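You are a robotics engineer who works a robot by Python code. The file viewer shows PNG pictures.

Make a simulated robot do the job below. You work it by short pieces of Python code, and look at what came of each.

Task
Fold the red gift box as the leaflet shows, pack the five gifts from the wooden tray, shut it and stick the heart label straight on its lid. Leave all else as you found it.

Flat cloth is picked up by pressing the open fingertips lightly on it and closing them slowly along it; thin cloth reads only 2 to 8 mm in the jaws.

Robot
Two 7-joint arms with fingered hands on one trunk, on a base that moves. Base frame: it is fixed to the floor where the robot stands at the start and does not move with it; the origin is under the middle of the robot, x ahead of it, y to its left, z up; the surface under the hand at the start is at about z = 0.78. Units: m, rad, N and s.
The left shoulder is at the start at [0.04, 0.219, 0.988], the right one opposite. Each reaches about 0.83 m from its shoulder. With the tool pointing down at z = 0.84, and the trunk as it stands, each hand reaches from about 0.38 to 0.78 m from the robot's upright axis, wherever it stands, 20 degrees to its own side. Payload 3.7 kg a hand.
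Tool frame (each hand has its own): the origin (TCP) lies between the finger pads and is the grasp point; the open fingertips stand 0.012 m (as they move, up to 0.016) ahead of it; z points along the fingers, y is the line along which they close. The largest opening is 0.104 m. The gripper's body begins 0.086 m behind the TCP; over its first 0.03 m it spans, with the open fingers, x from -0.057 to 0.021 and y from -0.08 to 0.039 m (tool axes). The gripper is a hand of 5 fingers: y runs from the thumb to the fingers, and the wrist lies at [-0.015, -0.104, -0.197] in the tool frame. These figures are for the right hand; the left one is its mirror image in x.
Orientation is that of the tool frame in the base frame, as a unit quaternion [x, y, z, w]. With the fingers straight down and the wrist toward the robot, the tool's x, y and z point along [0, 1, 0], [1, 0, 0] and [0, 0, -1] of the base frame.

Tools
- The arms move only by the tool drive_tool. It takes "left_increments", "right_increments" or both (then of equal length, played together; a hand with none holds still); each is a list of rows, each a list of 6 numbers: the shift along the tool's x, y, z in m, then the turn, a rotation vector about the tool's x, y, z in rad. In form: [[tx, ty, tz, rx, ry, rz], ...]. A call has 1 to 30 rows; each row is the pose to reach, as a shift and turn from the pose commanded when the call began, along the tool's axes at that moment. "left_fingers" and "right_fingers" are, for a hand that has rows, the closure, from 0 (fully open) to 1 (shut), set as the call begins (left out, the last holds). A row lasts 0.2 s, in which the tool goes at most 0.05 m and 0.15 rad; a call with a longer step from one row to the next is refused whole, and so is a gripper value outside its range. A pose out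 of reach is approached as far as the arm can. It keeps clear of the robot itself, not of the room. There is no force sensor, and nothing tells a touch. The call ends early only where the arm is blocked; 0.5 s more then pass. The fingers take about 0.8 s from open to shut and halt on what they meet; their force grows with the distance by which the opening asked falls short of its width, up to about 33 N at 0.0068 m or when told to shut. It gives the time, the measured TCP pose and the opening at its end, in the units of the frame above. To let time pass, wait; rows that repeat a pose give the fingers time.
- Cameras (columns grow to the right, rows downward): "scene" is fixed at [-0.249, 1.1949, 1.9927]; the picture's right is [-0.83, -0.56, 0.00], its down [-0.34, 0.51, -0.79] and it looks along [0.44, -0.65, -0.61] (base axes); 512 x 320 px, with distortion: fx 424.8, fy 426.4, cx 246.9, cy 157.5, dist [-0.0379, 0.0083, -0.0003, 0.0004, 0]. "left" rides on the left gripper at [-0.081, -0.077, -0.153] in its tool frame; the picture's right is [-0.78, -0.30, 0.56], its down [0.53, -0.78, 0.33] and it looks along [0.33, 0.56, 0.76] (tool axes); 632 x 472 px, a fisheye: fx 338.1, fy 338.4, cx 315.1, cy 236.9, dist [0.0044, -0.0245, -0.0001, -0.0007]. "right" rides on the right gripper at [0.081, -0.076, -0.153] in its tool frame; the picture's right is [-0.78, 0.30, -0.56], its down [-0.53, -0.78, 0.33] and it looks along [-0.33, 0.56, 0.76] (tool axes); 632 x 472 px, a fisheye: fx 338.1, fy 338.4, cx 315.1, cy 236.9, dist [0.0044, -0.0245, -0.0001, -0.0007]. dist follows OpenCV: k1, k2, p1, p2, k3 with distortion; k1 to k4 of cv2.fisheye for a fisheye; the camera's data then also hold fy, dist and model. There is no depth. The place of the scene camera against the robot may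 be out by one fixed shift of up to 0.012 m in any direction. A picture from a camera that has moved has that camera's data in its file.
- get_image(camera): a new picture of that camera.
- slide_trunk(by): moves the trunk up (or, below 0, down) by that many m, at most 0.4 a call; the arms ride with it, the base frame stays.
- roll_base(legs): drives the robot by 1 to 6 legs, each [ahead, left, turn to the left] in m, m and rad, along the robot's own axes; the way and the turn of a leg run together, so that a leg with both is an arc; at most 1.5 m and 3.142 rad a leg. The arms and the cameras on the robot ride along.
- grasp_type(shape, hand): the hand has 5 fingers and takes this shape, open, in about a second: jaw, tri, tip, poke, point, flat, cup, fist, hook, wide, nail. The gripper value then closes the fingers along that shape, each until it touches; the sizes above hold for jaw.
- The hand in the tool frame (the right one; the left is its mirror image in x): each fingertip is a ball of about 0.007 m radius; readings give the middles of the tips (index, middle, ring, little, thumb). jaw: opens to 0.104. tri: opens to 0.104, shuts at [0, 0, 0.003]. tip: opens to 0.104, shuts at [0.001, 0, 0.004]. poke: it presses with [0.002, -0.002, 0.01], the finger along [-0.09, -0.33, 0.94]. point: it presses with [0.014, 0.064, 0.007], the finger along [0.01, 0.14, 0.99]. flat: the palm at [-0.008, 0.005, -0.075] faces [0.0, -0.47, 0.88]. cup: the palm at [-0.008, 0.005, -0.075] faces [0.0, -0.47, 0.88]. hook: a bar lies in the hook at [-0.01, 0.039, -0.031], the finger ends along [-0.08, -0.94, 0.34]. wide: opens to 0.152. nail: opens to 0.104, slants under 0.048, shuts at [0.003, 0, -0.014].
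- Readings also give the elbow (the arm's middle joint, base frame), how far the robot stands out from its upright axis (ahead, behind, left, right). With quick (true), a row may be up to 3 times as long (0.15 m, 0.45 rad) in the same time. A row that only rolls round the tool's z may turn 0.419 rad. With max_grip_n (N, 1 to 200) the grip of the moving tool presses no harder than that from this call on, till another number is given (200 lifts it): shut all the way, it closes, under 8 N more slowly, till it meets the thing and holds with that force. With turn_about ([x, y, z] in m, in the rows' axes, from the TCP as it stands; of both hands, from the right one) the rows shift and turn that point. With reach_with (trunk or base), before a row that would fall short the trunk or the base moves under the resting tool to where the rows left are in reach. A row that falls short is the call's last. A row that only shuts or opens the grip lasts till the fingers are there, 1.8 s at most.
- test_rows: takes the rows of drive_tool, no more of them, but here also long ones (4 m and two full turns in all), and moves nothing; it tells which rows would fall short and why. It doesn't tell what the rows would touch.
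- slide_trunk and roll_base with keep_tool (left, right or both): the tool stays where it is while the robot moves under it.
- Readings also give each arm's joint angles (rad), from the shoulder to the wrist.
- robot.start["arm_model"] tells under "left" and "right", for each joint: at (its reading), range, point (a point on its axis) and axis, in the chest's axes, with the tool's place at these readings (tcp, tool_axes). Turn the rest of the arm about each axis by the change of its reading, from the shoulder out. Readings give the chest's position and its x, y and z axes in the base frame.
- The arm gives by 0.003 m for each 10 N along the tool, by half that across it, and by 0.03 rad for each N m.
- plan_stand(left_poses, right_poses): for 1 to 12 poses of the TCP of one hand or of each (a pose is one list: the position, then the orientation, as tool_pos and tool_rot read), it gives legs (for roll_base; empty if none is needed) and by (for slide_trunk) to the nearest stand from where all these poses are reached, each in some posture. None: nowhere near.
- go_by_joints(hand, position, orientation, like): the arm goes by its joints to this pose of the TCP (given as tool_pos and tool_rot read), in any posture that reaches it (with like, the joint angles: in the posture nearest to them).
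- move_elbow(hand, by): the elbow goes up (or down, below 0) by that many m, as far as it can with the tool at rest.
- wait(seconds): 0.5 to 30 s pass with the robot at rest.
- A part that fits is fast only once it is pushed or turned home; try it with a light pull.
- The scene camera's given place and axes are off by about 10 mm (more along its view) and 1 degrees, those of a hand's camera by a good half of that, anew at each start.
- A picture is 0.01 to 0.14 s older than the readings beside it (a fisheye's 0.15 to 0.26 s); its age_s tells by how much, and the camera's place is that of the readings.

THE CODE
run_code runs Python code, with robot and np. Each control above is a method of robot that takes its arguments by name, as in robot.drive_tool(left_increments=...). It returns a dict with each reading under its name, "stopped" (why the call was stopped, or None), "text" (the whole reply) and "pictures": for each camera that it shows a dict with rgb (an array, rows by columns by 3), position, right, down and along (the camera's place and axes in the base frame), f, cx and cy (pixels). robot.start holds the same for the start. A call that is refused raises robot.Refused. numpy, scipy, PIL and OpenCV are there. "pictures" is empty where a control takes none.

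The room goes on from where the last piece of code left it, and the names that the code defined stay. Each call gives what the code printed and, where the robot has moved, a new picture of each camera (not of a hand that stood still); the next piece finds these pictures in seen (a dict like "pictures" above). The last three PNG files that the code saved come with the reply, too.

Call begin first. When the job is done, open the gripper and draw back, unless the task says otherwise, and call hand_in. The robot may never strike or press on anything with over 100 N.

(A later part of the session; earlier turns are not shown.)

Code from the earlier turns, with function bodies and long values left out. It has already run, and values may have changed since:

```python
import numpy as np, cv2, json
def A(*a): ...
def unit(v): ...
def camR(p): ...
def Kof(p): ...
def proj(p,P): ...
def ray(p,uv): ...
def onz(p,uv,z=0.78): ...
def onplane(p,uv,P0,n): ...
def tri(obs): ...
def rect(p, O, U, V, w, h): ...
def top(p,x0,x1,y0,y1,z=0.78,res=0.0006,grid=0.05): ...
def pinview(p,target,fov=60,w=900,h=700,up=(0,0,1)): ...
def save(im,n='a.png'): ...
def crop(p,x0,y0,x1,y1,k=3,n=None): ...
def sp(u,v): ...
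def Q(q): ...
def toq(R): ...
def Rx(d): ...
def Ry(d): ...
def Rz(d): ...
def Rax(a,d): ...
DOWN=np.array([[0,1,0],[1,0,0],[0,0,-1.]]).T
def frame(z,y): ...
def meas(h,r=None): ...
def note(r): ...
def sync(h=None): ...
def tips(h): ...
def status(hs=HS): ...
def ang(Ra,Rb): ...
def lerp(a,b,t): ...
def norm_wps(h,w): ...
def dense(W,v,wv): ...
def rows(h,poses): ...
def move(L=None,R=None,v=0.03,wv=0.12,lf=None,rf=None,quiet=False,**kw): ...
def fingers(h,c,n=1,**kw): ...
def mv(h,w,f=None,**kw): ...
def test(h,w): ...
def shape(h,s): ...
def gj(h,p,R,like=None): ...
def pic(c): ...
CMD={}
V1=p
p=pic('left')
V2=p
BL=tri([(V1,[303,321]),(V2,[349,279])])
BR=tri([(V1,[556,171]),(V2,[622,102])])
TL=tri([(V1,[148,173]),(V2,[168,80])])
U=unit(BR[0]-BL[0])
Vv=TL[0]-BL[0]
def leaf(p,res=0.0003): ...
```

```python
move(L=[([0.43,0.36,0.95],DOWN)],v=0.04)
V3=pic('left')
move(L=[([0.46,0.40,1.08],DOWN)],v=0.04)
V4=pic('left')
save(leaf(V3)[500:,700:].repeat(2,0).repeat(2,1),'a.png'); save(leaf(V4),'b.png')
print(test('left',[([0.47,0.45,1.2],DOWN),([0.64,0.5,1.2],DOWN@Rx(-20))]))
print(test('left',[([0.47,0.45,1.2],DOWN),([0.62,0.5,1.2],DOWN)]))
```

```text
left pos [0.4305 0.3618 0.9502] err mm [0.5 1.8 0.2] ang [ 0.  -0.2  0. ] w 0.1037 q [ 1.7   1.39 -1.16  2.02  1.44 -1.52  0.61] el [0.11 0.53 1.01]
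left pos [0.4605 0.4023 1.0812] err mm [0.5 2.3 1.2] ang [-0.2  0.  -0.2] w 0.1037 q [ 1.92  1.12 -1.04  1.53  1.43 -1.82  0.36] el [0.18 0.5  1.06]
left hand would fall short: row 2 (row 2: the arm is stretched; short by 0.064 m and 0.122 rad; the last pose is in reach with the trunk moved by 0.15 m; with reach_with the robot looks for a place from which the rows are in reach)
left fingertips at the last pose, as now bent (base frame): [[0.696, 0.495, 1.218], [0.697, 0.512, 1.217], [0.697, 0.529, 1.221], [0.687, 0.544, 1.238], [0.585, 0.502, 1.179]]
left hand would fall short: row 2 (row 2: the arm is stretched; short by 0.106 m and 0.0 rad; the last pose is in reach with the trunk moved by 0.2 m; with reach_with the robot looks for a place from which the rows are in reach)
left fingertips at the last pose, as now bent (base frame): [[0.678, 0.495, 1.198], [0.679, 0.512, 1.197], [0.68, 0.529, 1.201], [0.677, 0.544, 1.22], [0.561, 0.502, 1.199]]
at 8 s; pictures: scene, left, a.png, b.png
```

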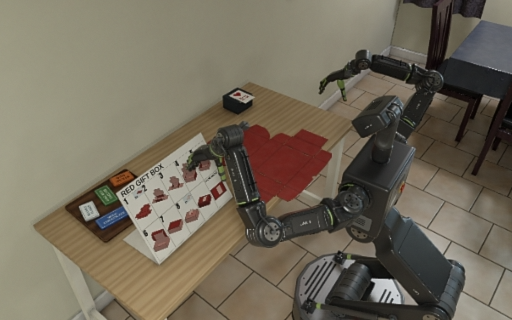

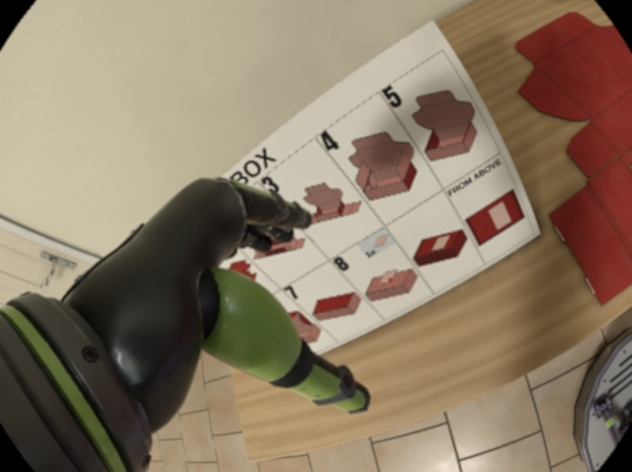

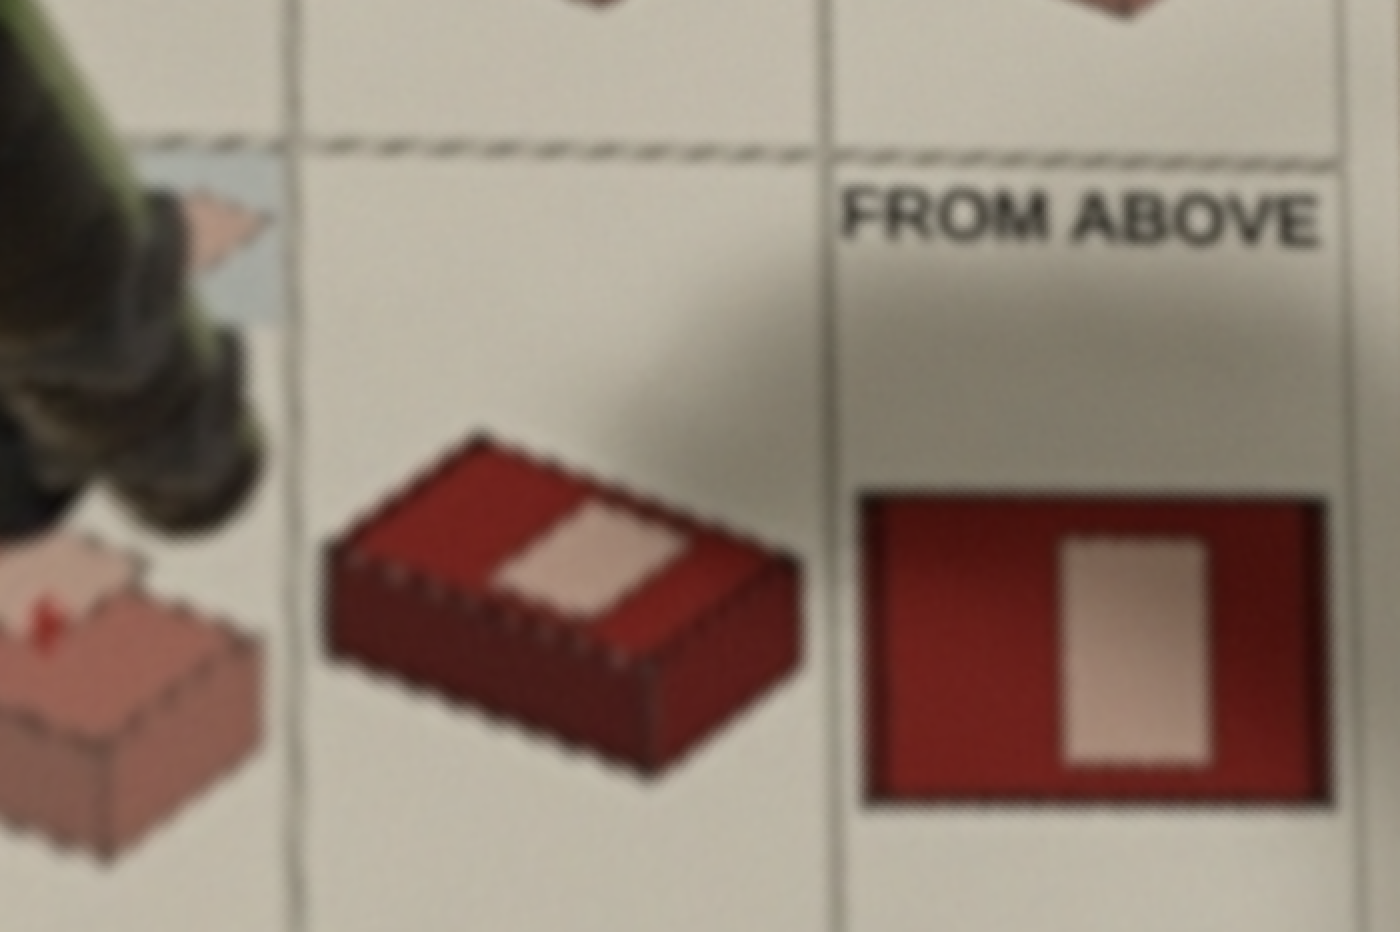

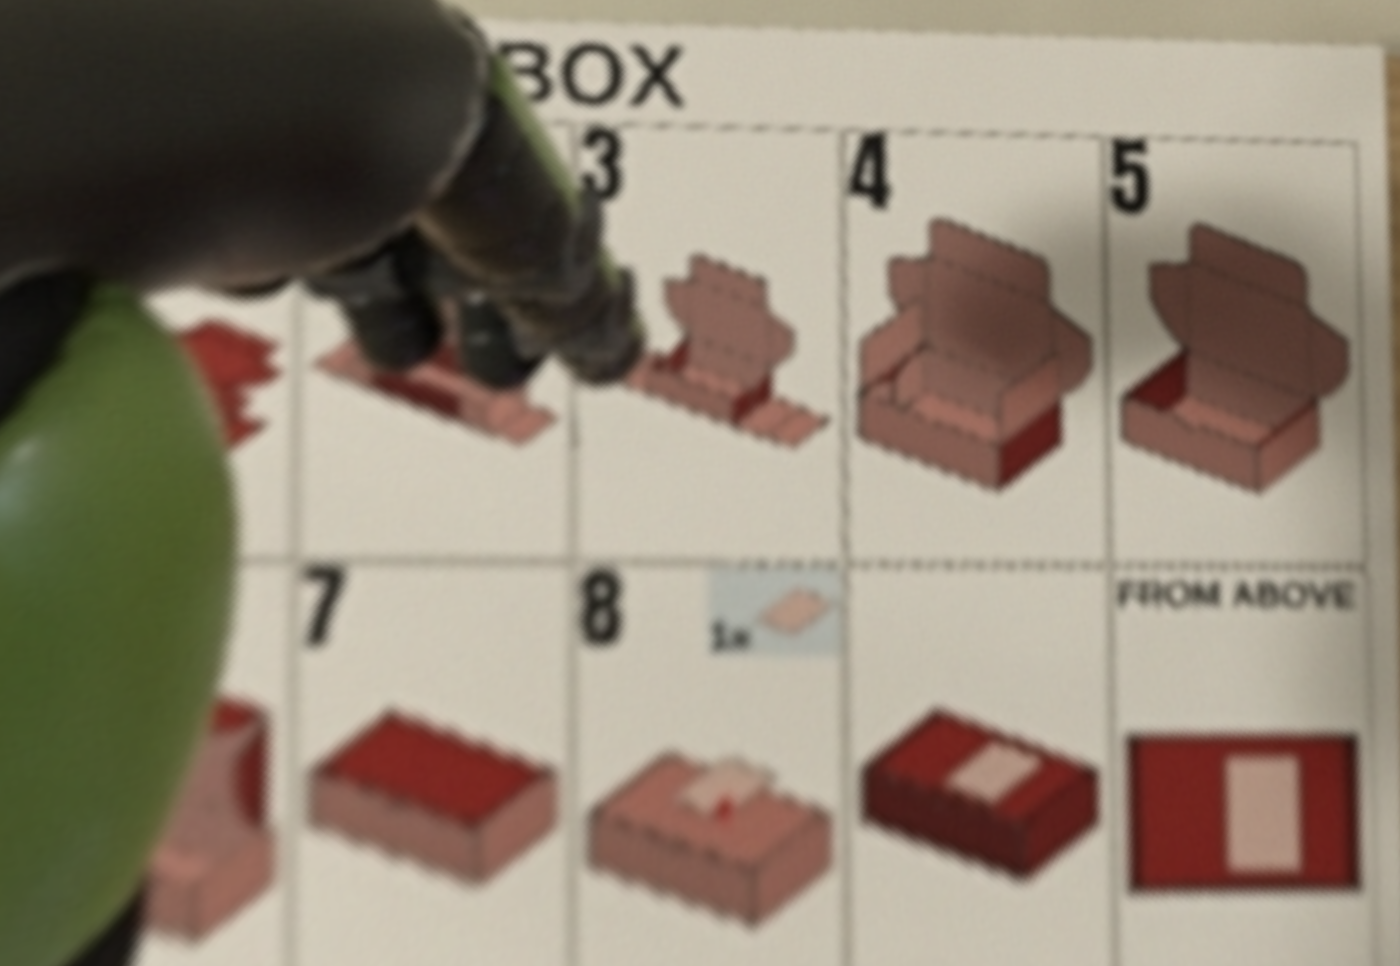

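```python
r=note(robot.slide_trunk(by=0.18)); sync(); status()
print(test('left',[([0.62,0.5,1.2],DOWN@Rx(-15))]))
move(L=[([0.62,0.5,1.22],DOWN@Rx(-15))],v=0.04)
V5=pic('left')
save(top(V5,0.7,1.15,0.1,0.8,z=0.8),'a.png')
```

```text
left pos [0.4619 0.402  1.2606] err mm [0. 0. 0.] ang [0. 0. 0.] w 0.1037 q [ 1.94  1.13 -1.08  1.53  1.44 -1.81  0.36] el [0.17 0.5  1.24]
right pos [ 0.3718 -0.3671  1.2023] err mm [0. 0. 0.] ang [0. 0. 0.] w 0.1036 q [ 0.33  2.04  0.17  2.02  1.92 -1.23  0.5 ] el [ 0.01 -0.5   1.32]
every row is in reach
left fingertips at the last pose, as now bent (base frame): [[0.675, 0.493, 1.212], [0.677, 0.51, 1.212], [0.677, 0.527, 1.216], [0.669, 0.542, 1.233], [0.562, 0.499, 1.183]]
left pos [0.6185 0.4998 1.22  ] err mm [-1.5 -0.2  0. ] ang [0.2 0.2 0. ] w 0.1037 q [ 1.78  0.99 -1.09  0.97  1.33 -1.27 -0.07] el [0.22 0.47 1.22]
at 13 s; pictures: scene, right, left, a.png
```

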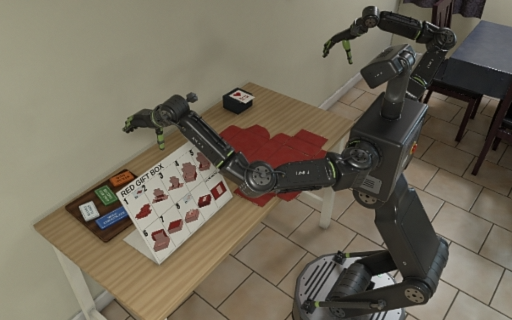

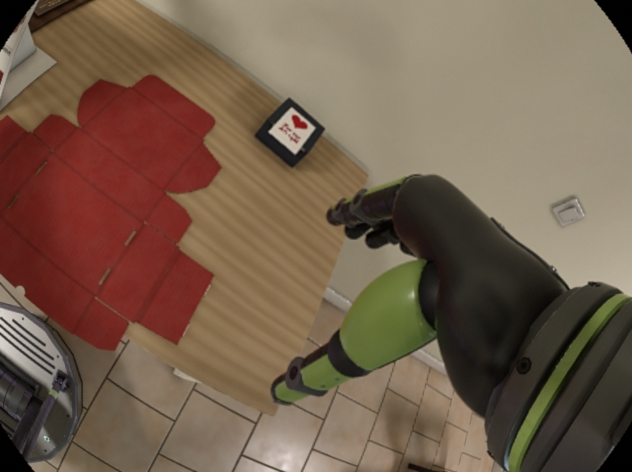

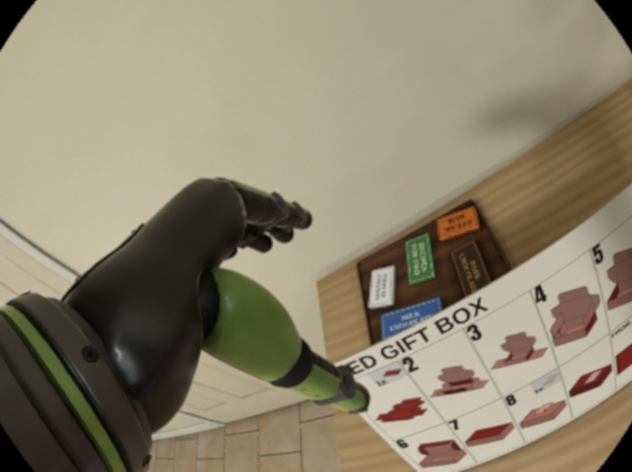

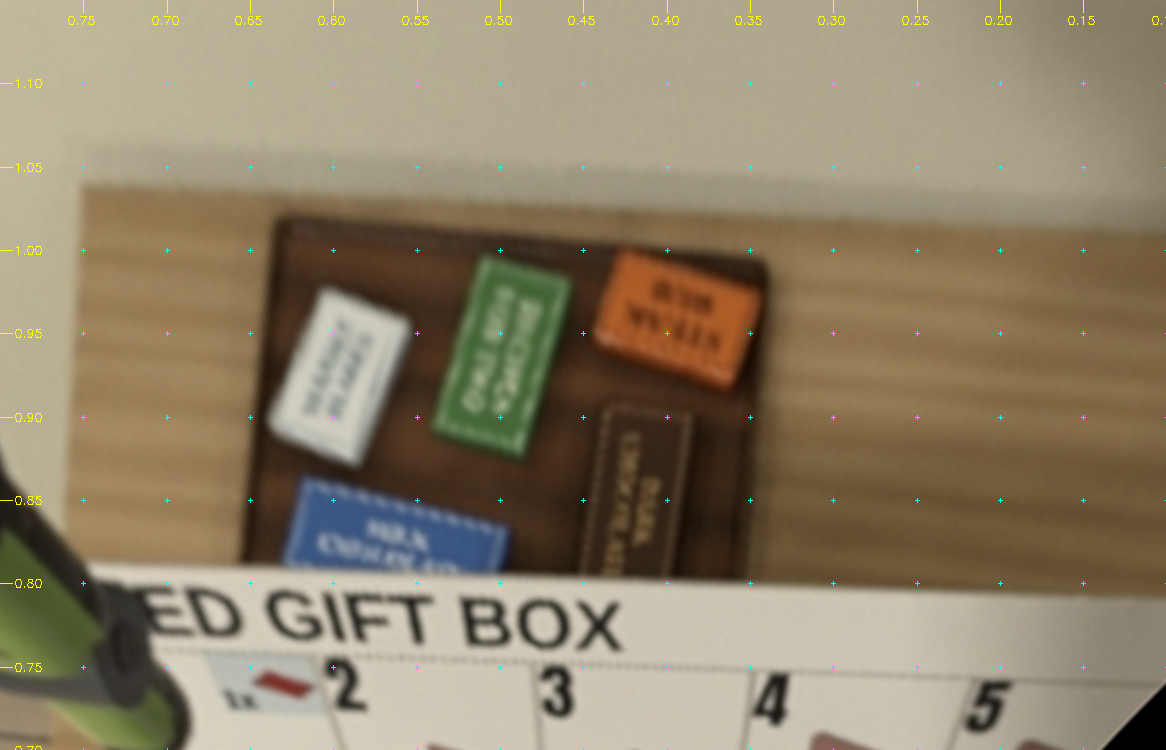

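```python
move(L=[([0.42,0.35,1.28],DOWN)],v=0.04)
r=note(robot.slide_trunk(by=-0.10)); sync(); status()
CAL={'left':[],'right':[]}
def mir(p,R,y0=-0.1):
    M=np.diag([1,-1,1.]); return A(p[0],2*y0-p[1],p[2]), M@R@np.diag([-1,1,1.])
RV=[([0.42,-0.28,1.05],DOWN),([0.40,-0.22,0.95],Rz(25)@DOWN),([0.50,-0.30,1.0],Rz(45)@DOWN@Rx(15)),([0.55,-0.35,0.92],Rz(70)@DOWN),([0.55,-0.15,1.08],Rz(10)@DOWN@Rx(20)),([0.42,-0.15,0.9],Rz(-10)@DOWN)]
for w in RV: print(test('right',[w]).split('\n')[0])
```

```text
left pos [0.4186 0.3497 1.2796] err mm [-1.4 -0.3 -0.4] ang [-0.1 -0.2 -0.2] w 0.1037 q [ 2.04  1.11 -1.08  1.7   1.53 -1.91  0.56] el [0.18 0.5  1.25]
left pos [0.4173 0.3492 1.1789] err mm [0. 0. 0.] ang [0. 0. 0.] w 0.1037 q [ 2.04  1.11 -1.08  1.7   1.53 -1.9   0.56] el [0.18 0.49 1.15]
right pos [ 0.3712 -0.3685  1.1024] err mm [0. 0. 0.] ang [0. 0. 0.] w 0.1036 q [ 0.34  2.04  0.17  2.02  1.92 -1.24  0.5 ] el [ 0.01 -0.5   1.22]
every row is in reach
every row is in reach
every row is in reach
every row is in reach
right hand would fall short: row 1 (row 1: joint 2 at its end (1 is at the shoulder); short by 0.034 m and 0.052 rad; another posture of the arm reaches the last pose; with reach_with the robot looks for a place from which the rows are in reach)
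every row is in reach
at 17 s; pictures: scene, right, left
```

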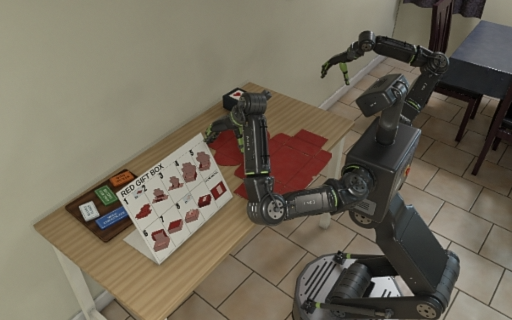

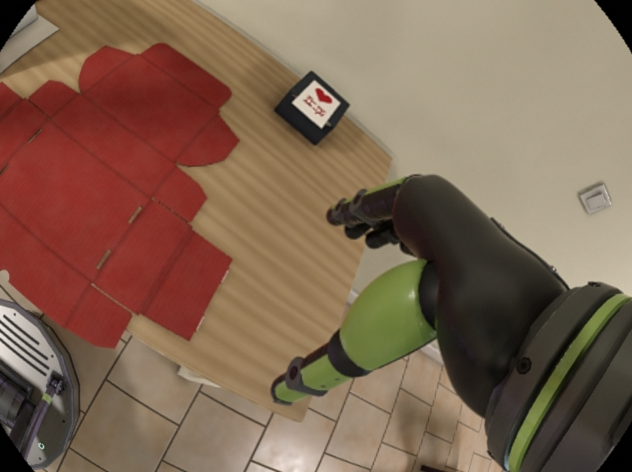

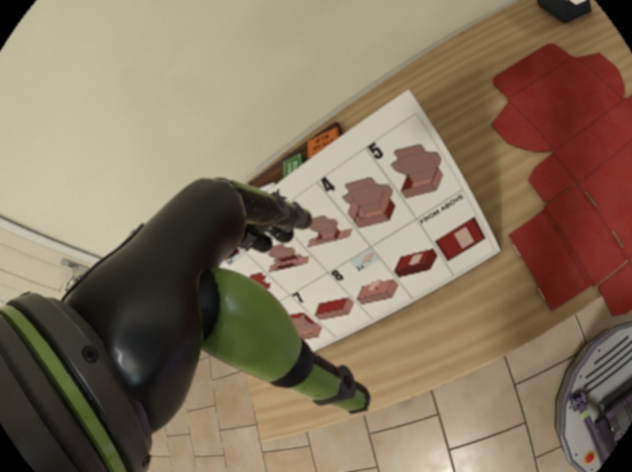

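```python
def snap(c):
    note(robot.wait(seconds=0.5))
    p=pic(c)
    if c!='scene': p['tool']=meas(c); p['cmd']=CMD[c]
    p['cam']=c
    return p
CAL['right'].append(snap('right'))
for w in [RV[i] for i in (0,1,2,3,5)]:
    move(R=[w],v=0.04); CAL['right'].append(snap('right'))
def mosaic(ps,cols=3):
    ims=[p['rgb'] if isinstance(p,dict) else p for p in ps]
    h=max(i.shape[0] for i in ims); w=max(i.shape[1] for i in ims)
    ims=[np.pad(i,((0,h-i.shape[0]),(0,w-i.shape[1]),(0,0))) for i in ims]
    while len(ims)%cols: ims.append(np.zeros_like(ims[0]))
    return np.vstack([np.hstack(ims[i:i+cols]) for i in range(0,len(ims),cols)])
save(mosaic(CAL['right']))
```

```text
right pos [ 0.4204 -0.2797  1.0515] err mm [0.4 0.3 1.5] ang [ 0. -0.  0.] w 0.1036 q [-0.06  2.28  0.35  2.12  1.83 -0.92  0.83] el [ 0.07 -0.45  1.28]
right pos [ 0.4002 -0.2188  0.9522] err mm [0.2 1.2 2.2] ang [-0.2 -0.  -0.3] w 0.1036 q [-0.31  2.21  0.36  2.3   1.6  -0.62  0.7 ] el [ 0.11 -0.47  1.26]
right pos [ 0.5012 -0.2999  1.0007] err mm [1.2 0.1 0.7] ang [-0.2  0.1  0.3] w 0.1036 q [-0.71  2.32  0.7   1.49  2.29 -1.13 -0.44] el [ 0.2  -0.44  1.24]
right pos [ 0.5516 -0.3489  0.9206] err mm [1.6 1.1 0.6] ang [ 0.4 -0.4 -0. ] w 0.1036 q [-1.16  2.23  0.96  1.09  2.55 -1.21 -1.3 ] el [ 0.24 -0.46  1.15]
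right pos [ 0.4212 -0.1488  0.9005] err mm [1.2 1.2 0.5] ang [-0.1 -0.1 -0.1] w 0.1036 q [-0.78  2.57  0.77  2.31  1.17 -1.07  1.94] el [ 0.24 -0.38  1.26]
at 29 s; pictures: scene, right, a.png
```

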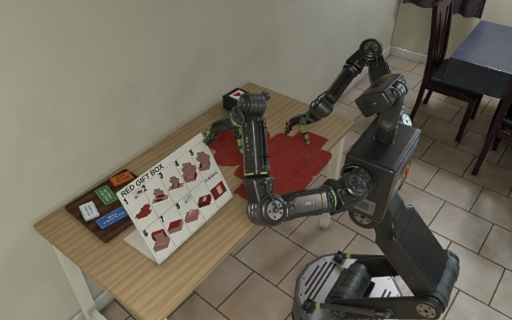

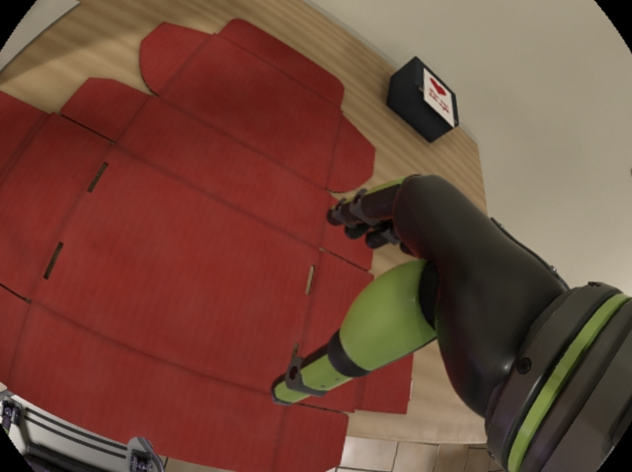

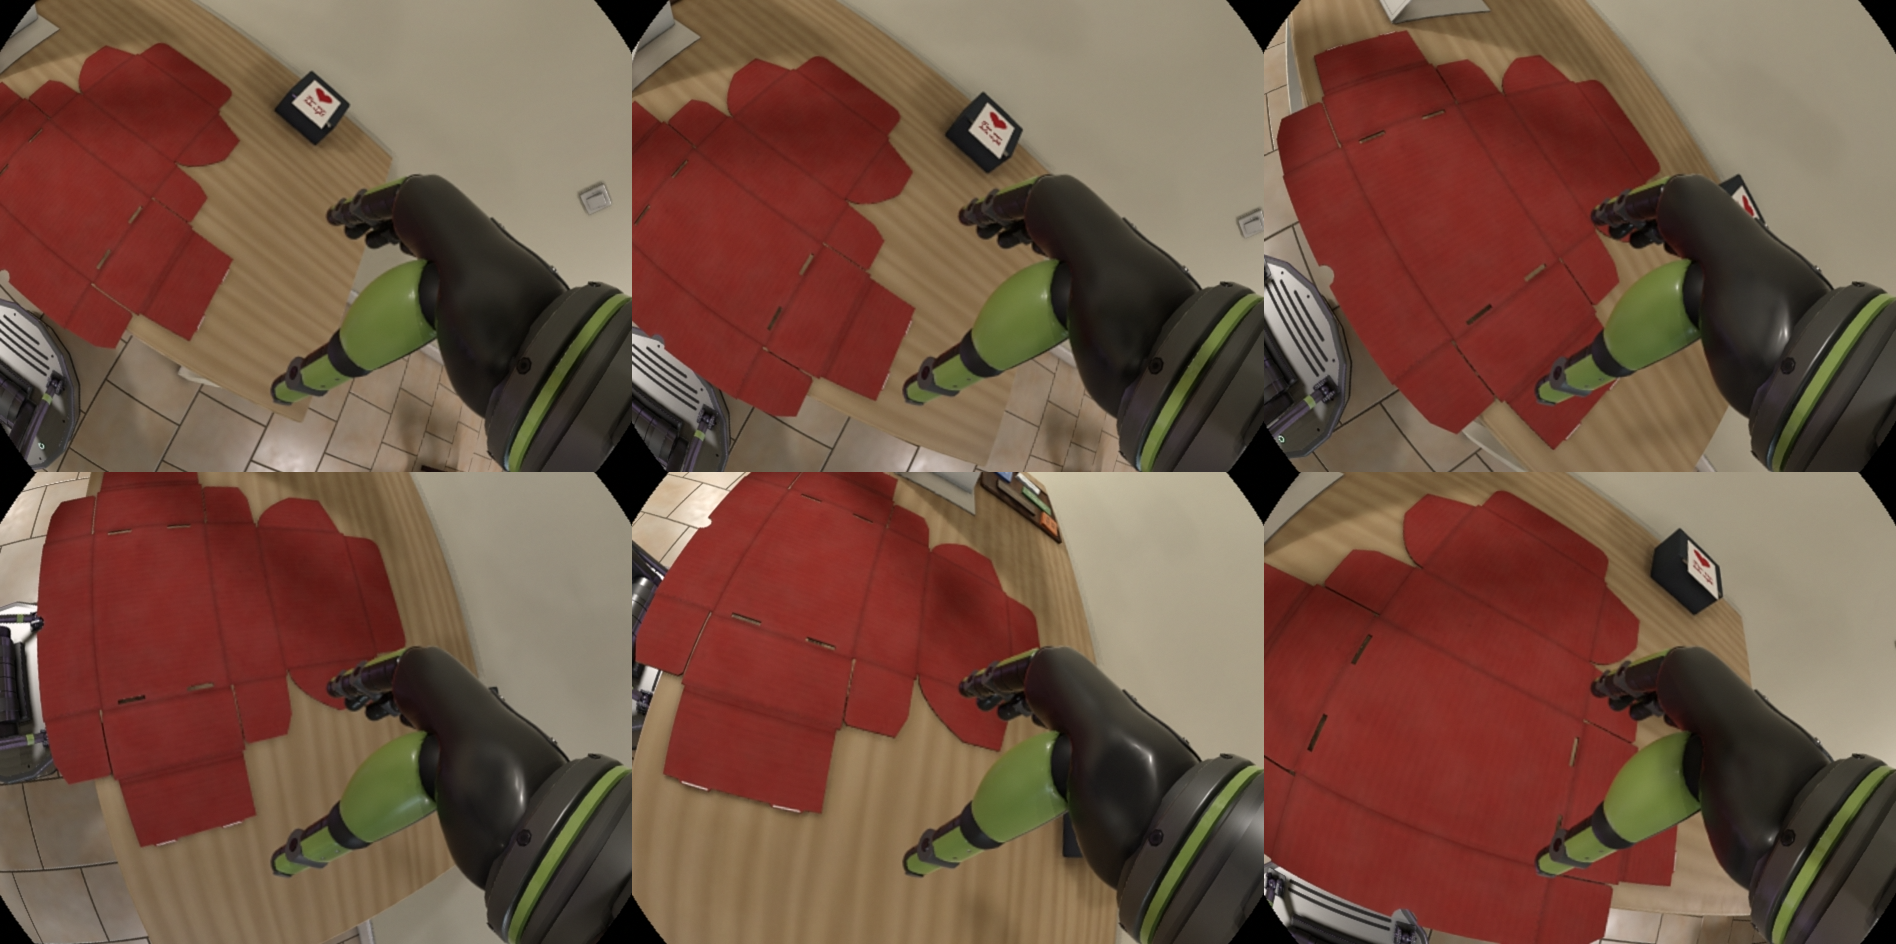

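```python
move(R=[([0.42,-0.45,1.05],DOWN)],v=0.04)
r=note(robot.move_elbow(hand='right',by=-0.15)); status(['right'])
CAL['left'].append(snap('left'))
LV=[([0.40,0.10,1.08],DOWN),([0.40,0.04,0.96],Rz(-25)@DOWN),([0.47,0.05,1.0],Rz(-50)@DOWN@Rx(10)),([0.50,0.02,0.92],Rz(-60)@DOWN),([0.42,-0.03,0.9],Rz(5)@DOWN)]
for w in LV:
    t=test('left',[w]).split('\n')[0]; print(t)
    if 'every' in t:
        move(L=[w],v=0.04); CAL['left'].append(snap('left'))
save(mosaic(CAL['left']))
```

```text
right pos [ 0.4214 -0.4493  1.0515] err mm [1.4 0.7 1.5] ang [ 0.4 -0.2  0. ] w 0.1036 q [-0.09  1.68  0.58  1.81  1.61 -1.4   0.31] el [ 0.06 -0.54  1.12]
right pos [ 0.4204 -0.4486  1.0509] err mm [0.4 1.4 0.9] ang [ 0.2 -0.2 -0.2] w 0.1036 q [-0.65  1.64  1.2   1.81  1.57 -1.46  0.31] el [ 0.07 -0.53  1.1 ]
every row is in reach
left pos [0.3996 0.1001 1.0795] err mm [-0.4  0.1 -0.5] ang [-0.   0.3 -0.2] w 0.1037 q [ 2.03  0.66 -1.33  2.09  1.51 -1.75  1.4 ] el [0.27 0.4  1.2 ]
every row is in reach
left pos [0.399  0.0393 0.957 ] err mm [-1.  -0.7 -3. ] ang [ 0.4  0.1 -0. ] w 0.1037 q [ 1.76  0.63 -1.45  2.22  1.23 -1.41  1.2 ] el [0.3  0.39 1.12]
every row is in reach
left pos [0.4712 0.0518 0.9977] err mm [ 1.2  1.8 -2.3] ang [ 0.1  0.2 -0.1] w 0.1037 q [ 1.78  0.55 -1.39  1.7   1.64 -1.38  0.31] el [0.31 0.37 1.13]
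every row is in reach
left pos [0.4995 0.0205 0.9176] err mm [-0.5  0.5 -2.4] ang [0.4 0.2 0.1] w 0.1037 q [ 1.56  0.57 -1.41  1.7   1.52 -1.09  0.09] el [0.32 0.37 1.07]
every row is in reach
left pos [ 0.4194 -0.0277  0.8984] err mm [-0.6  2.3 -1.6] ang [0.2 0.2 0.1] w 0.1037 q [ 1.63  0.22 -1.55  1.99  1.01 -1.75  1.8 ] el [0.35 0.27 1.1 ]
at 45 s; pictures: scene, right, left, a.png
```

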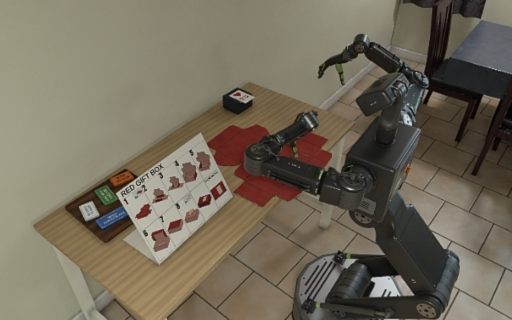

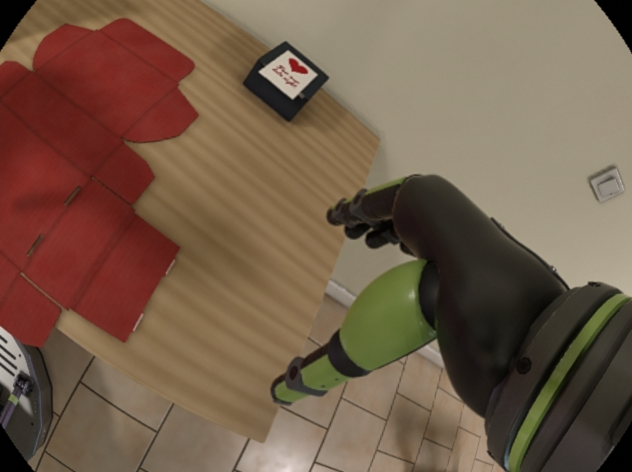

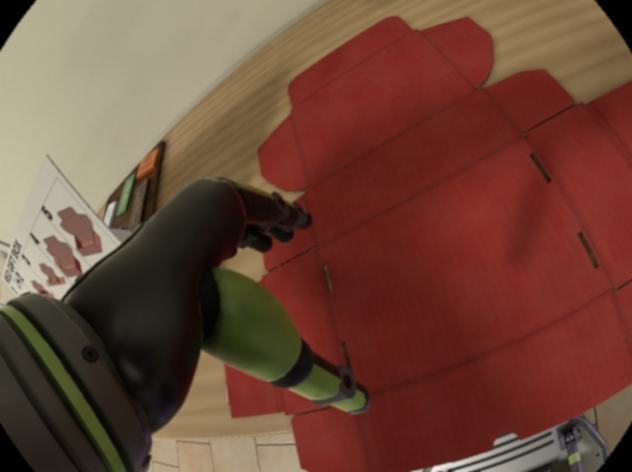

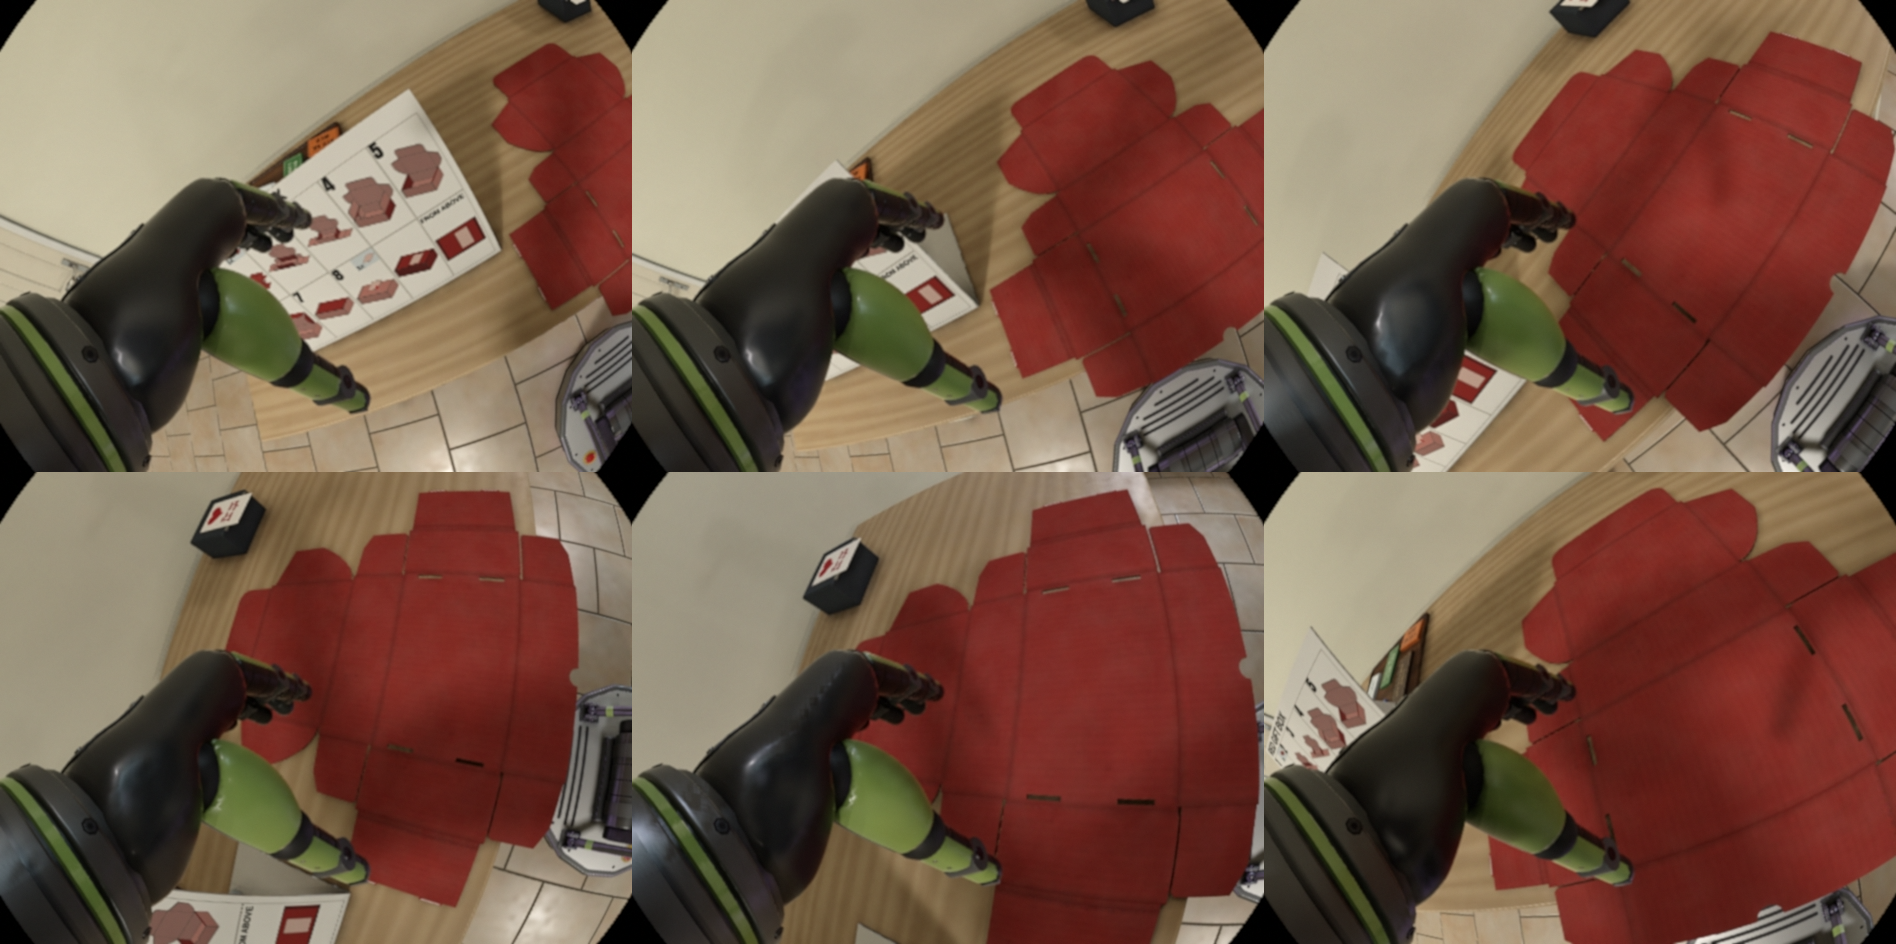

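```python
X0,X1,Y0,Y1,RES=0.25,0.9,-0.45,0.25,0.0005
ALL=CAL['right']+CAL['left']
T=[top(p,X0,X1,Y0,Y1,res=RES,grid=0) for p in ALL]
save(top(CAL['right'][3],X0,X1,Y0,Y1,res=RES),'a.png'); save(top(CAL['left'][2],X0,X1,Y0,Y1,res=RES),'b.png')
save(top(CAL['right'][4],X0,X1,Y0,Y1,res=RES),'c.png')
```

```text
at 45 s; pictures: a.png, b.png, c.png
```

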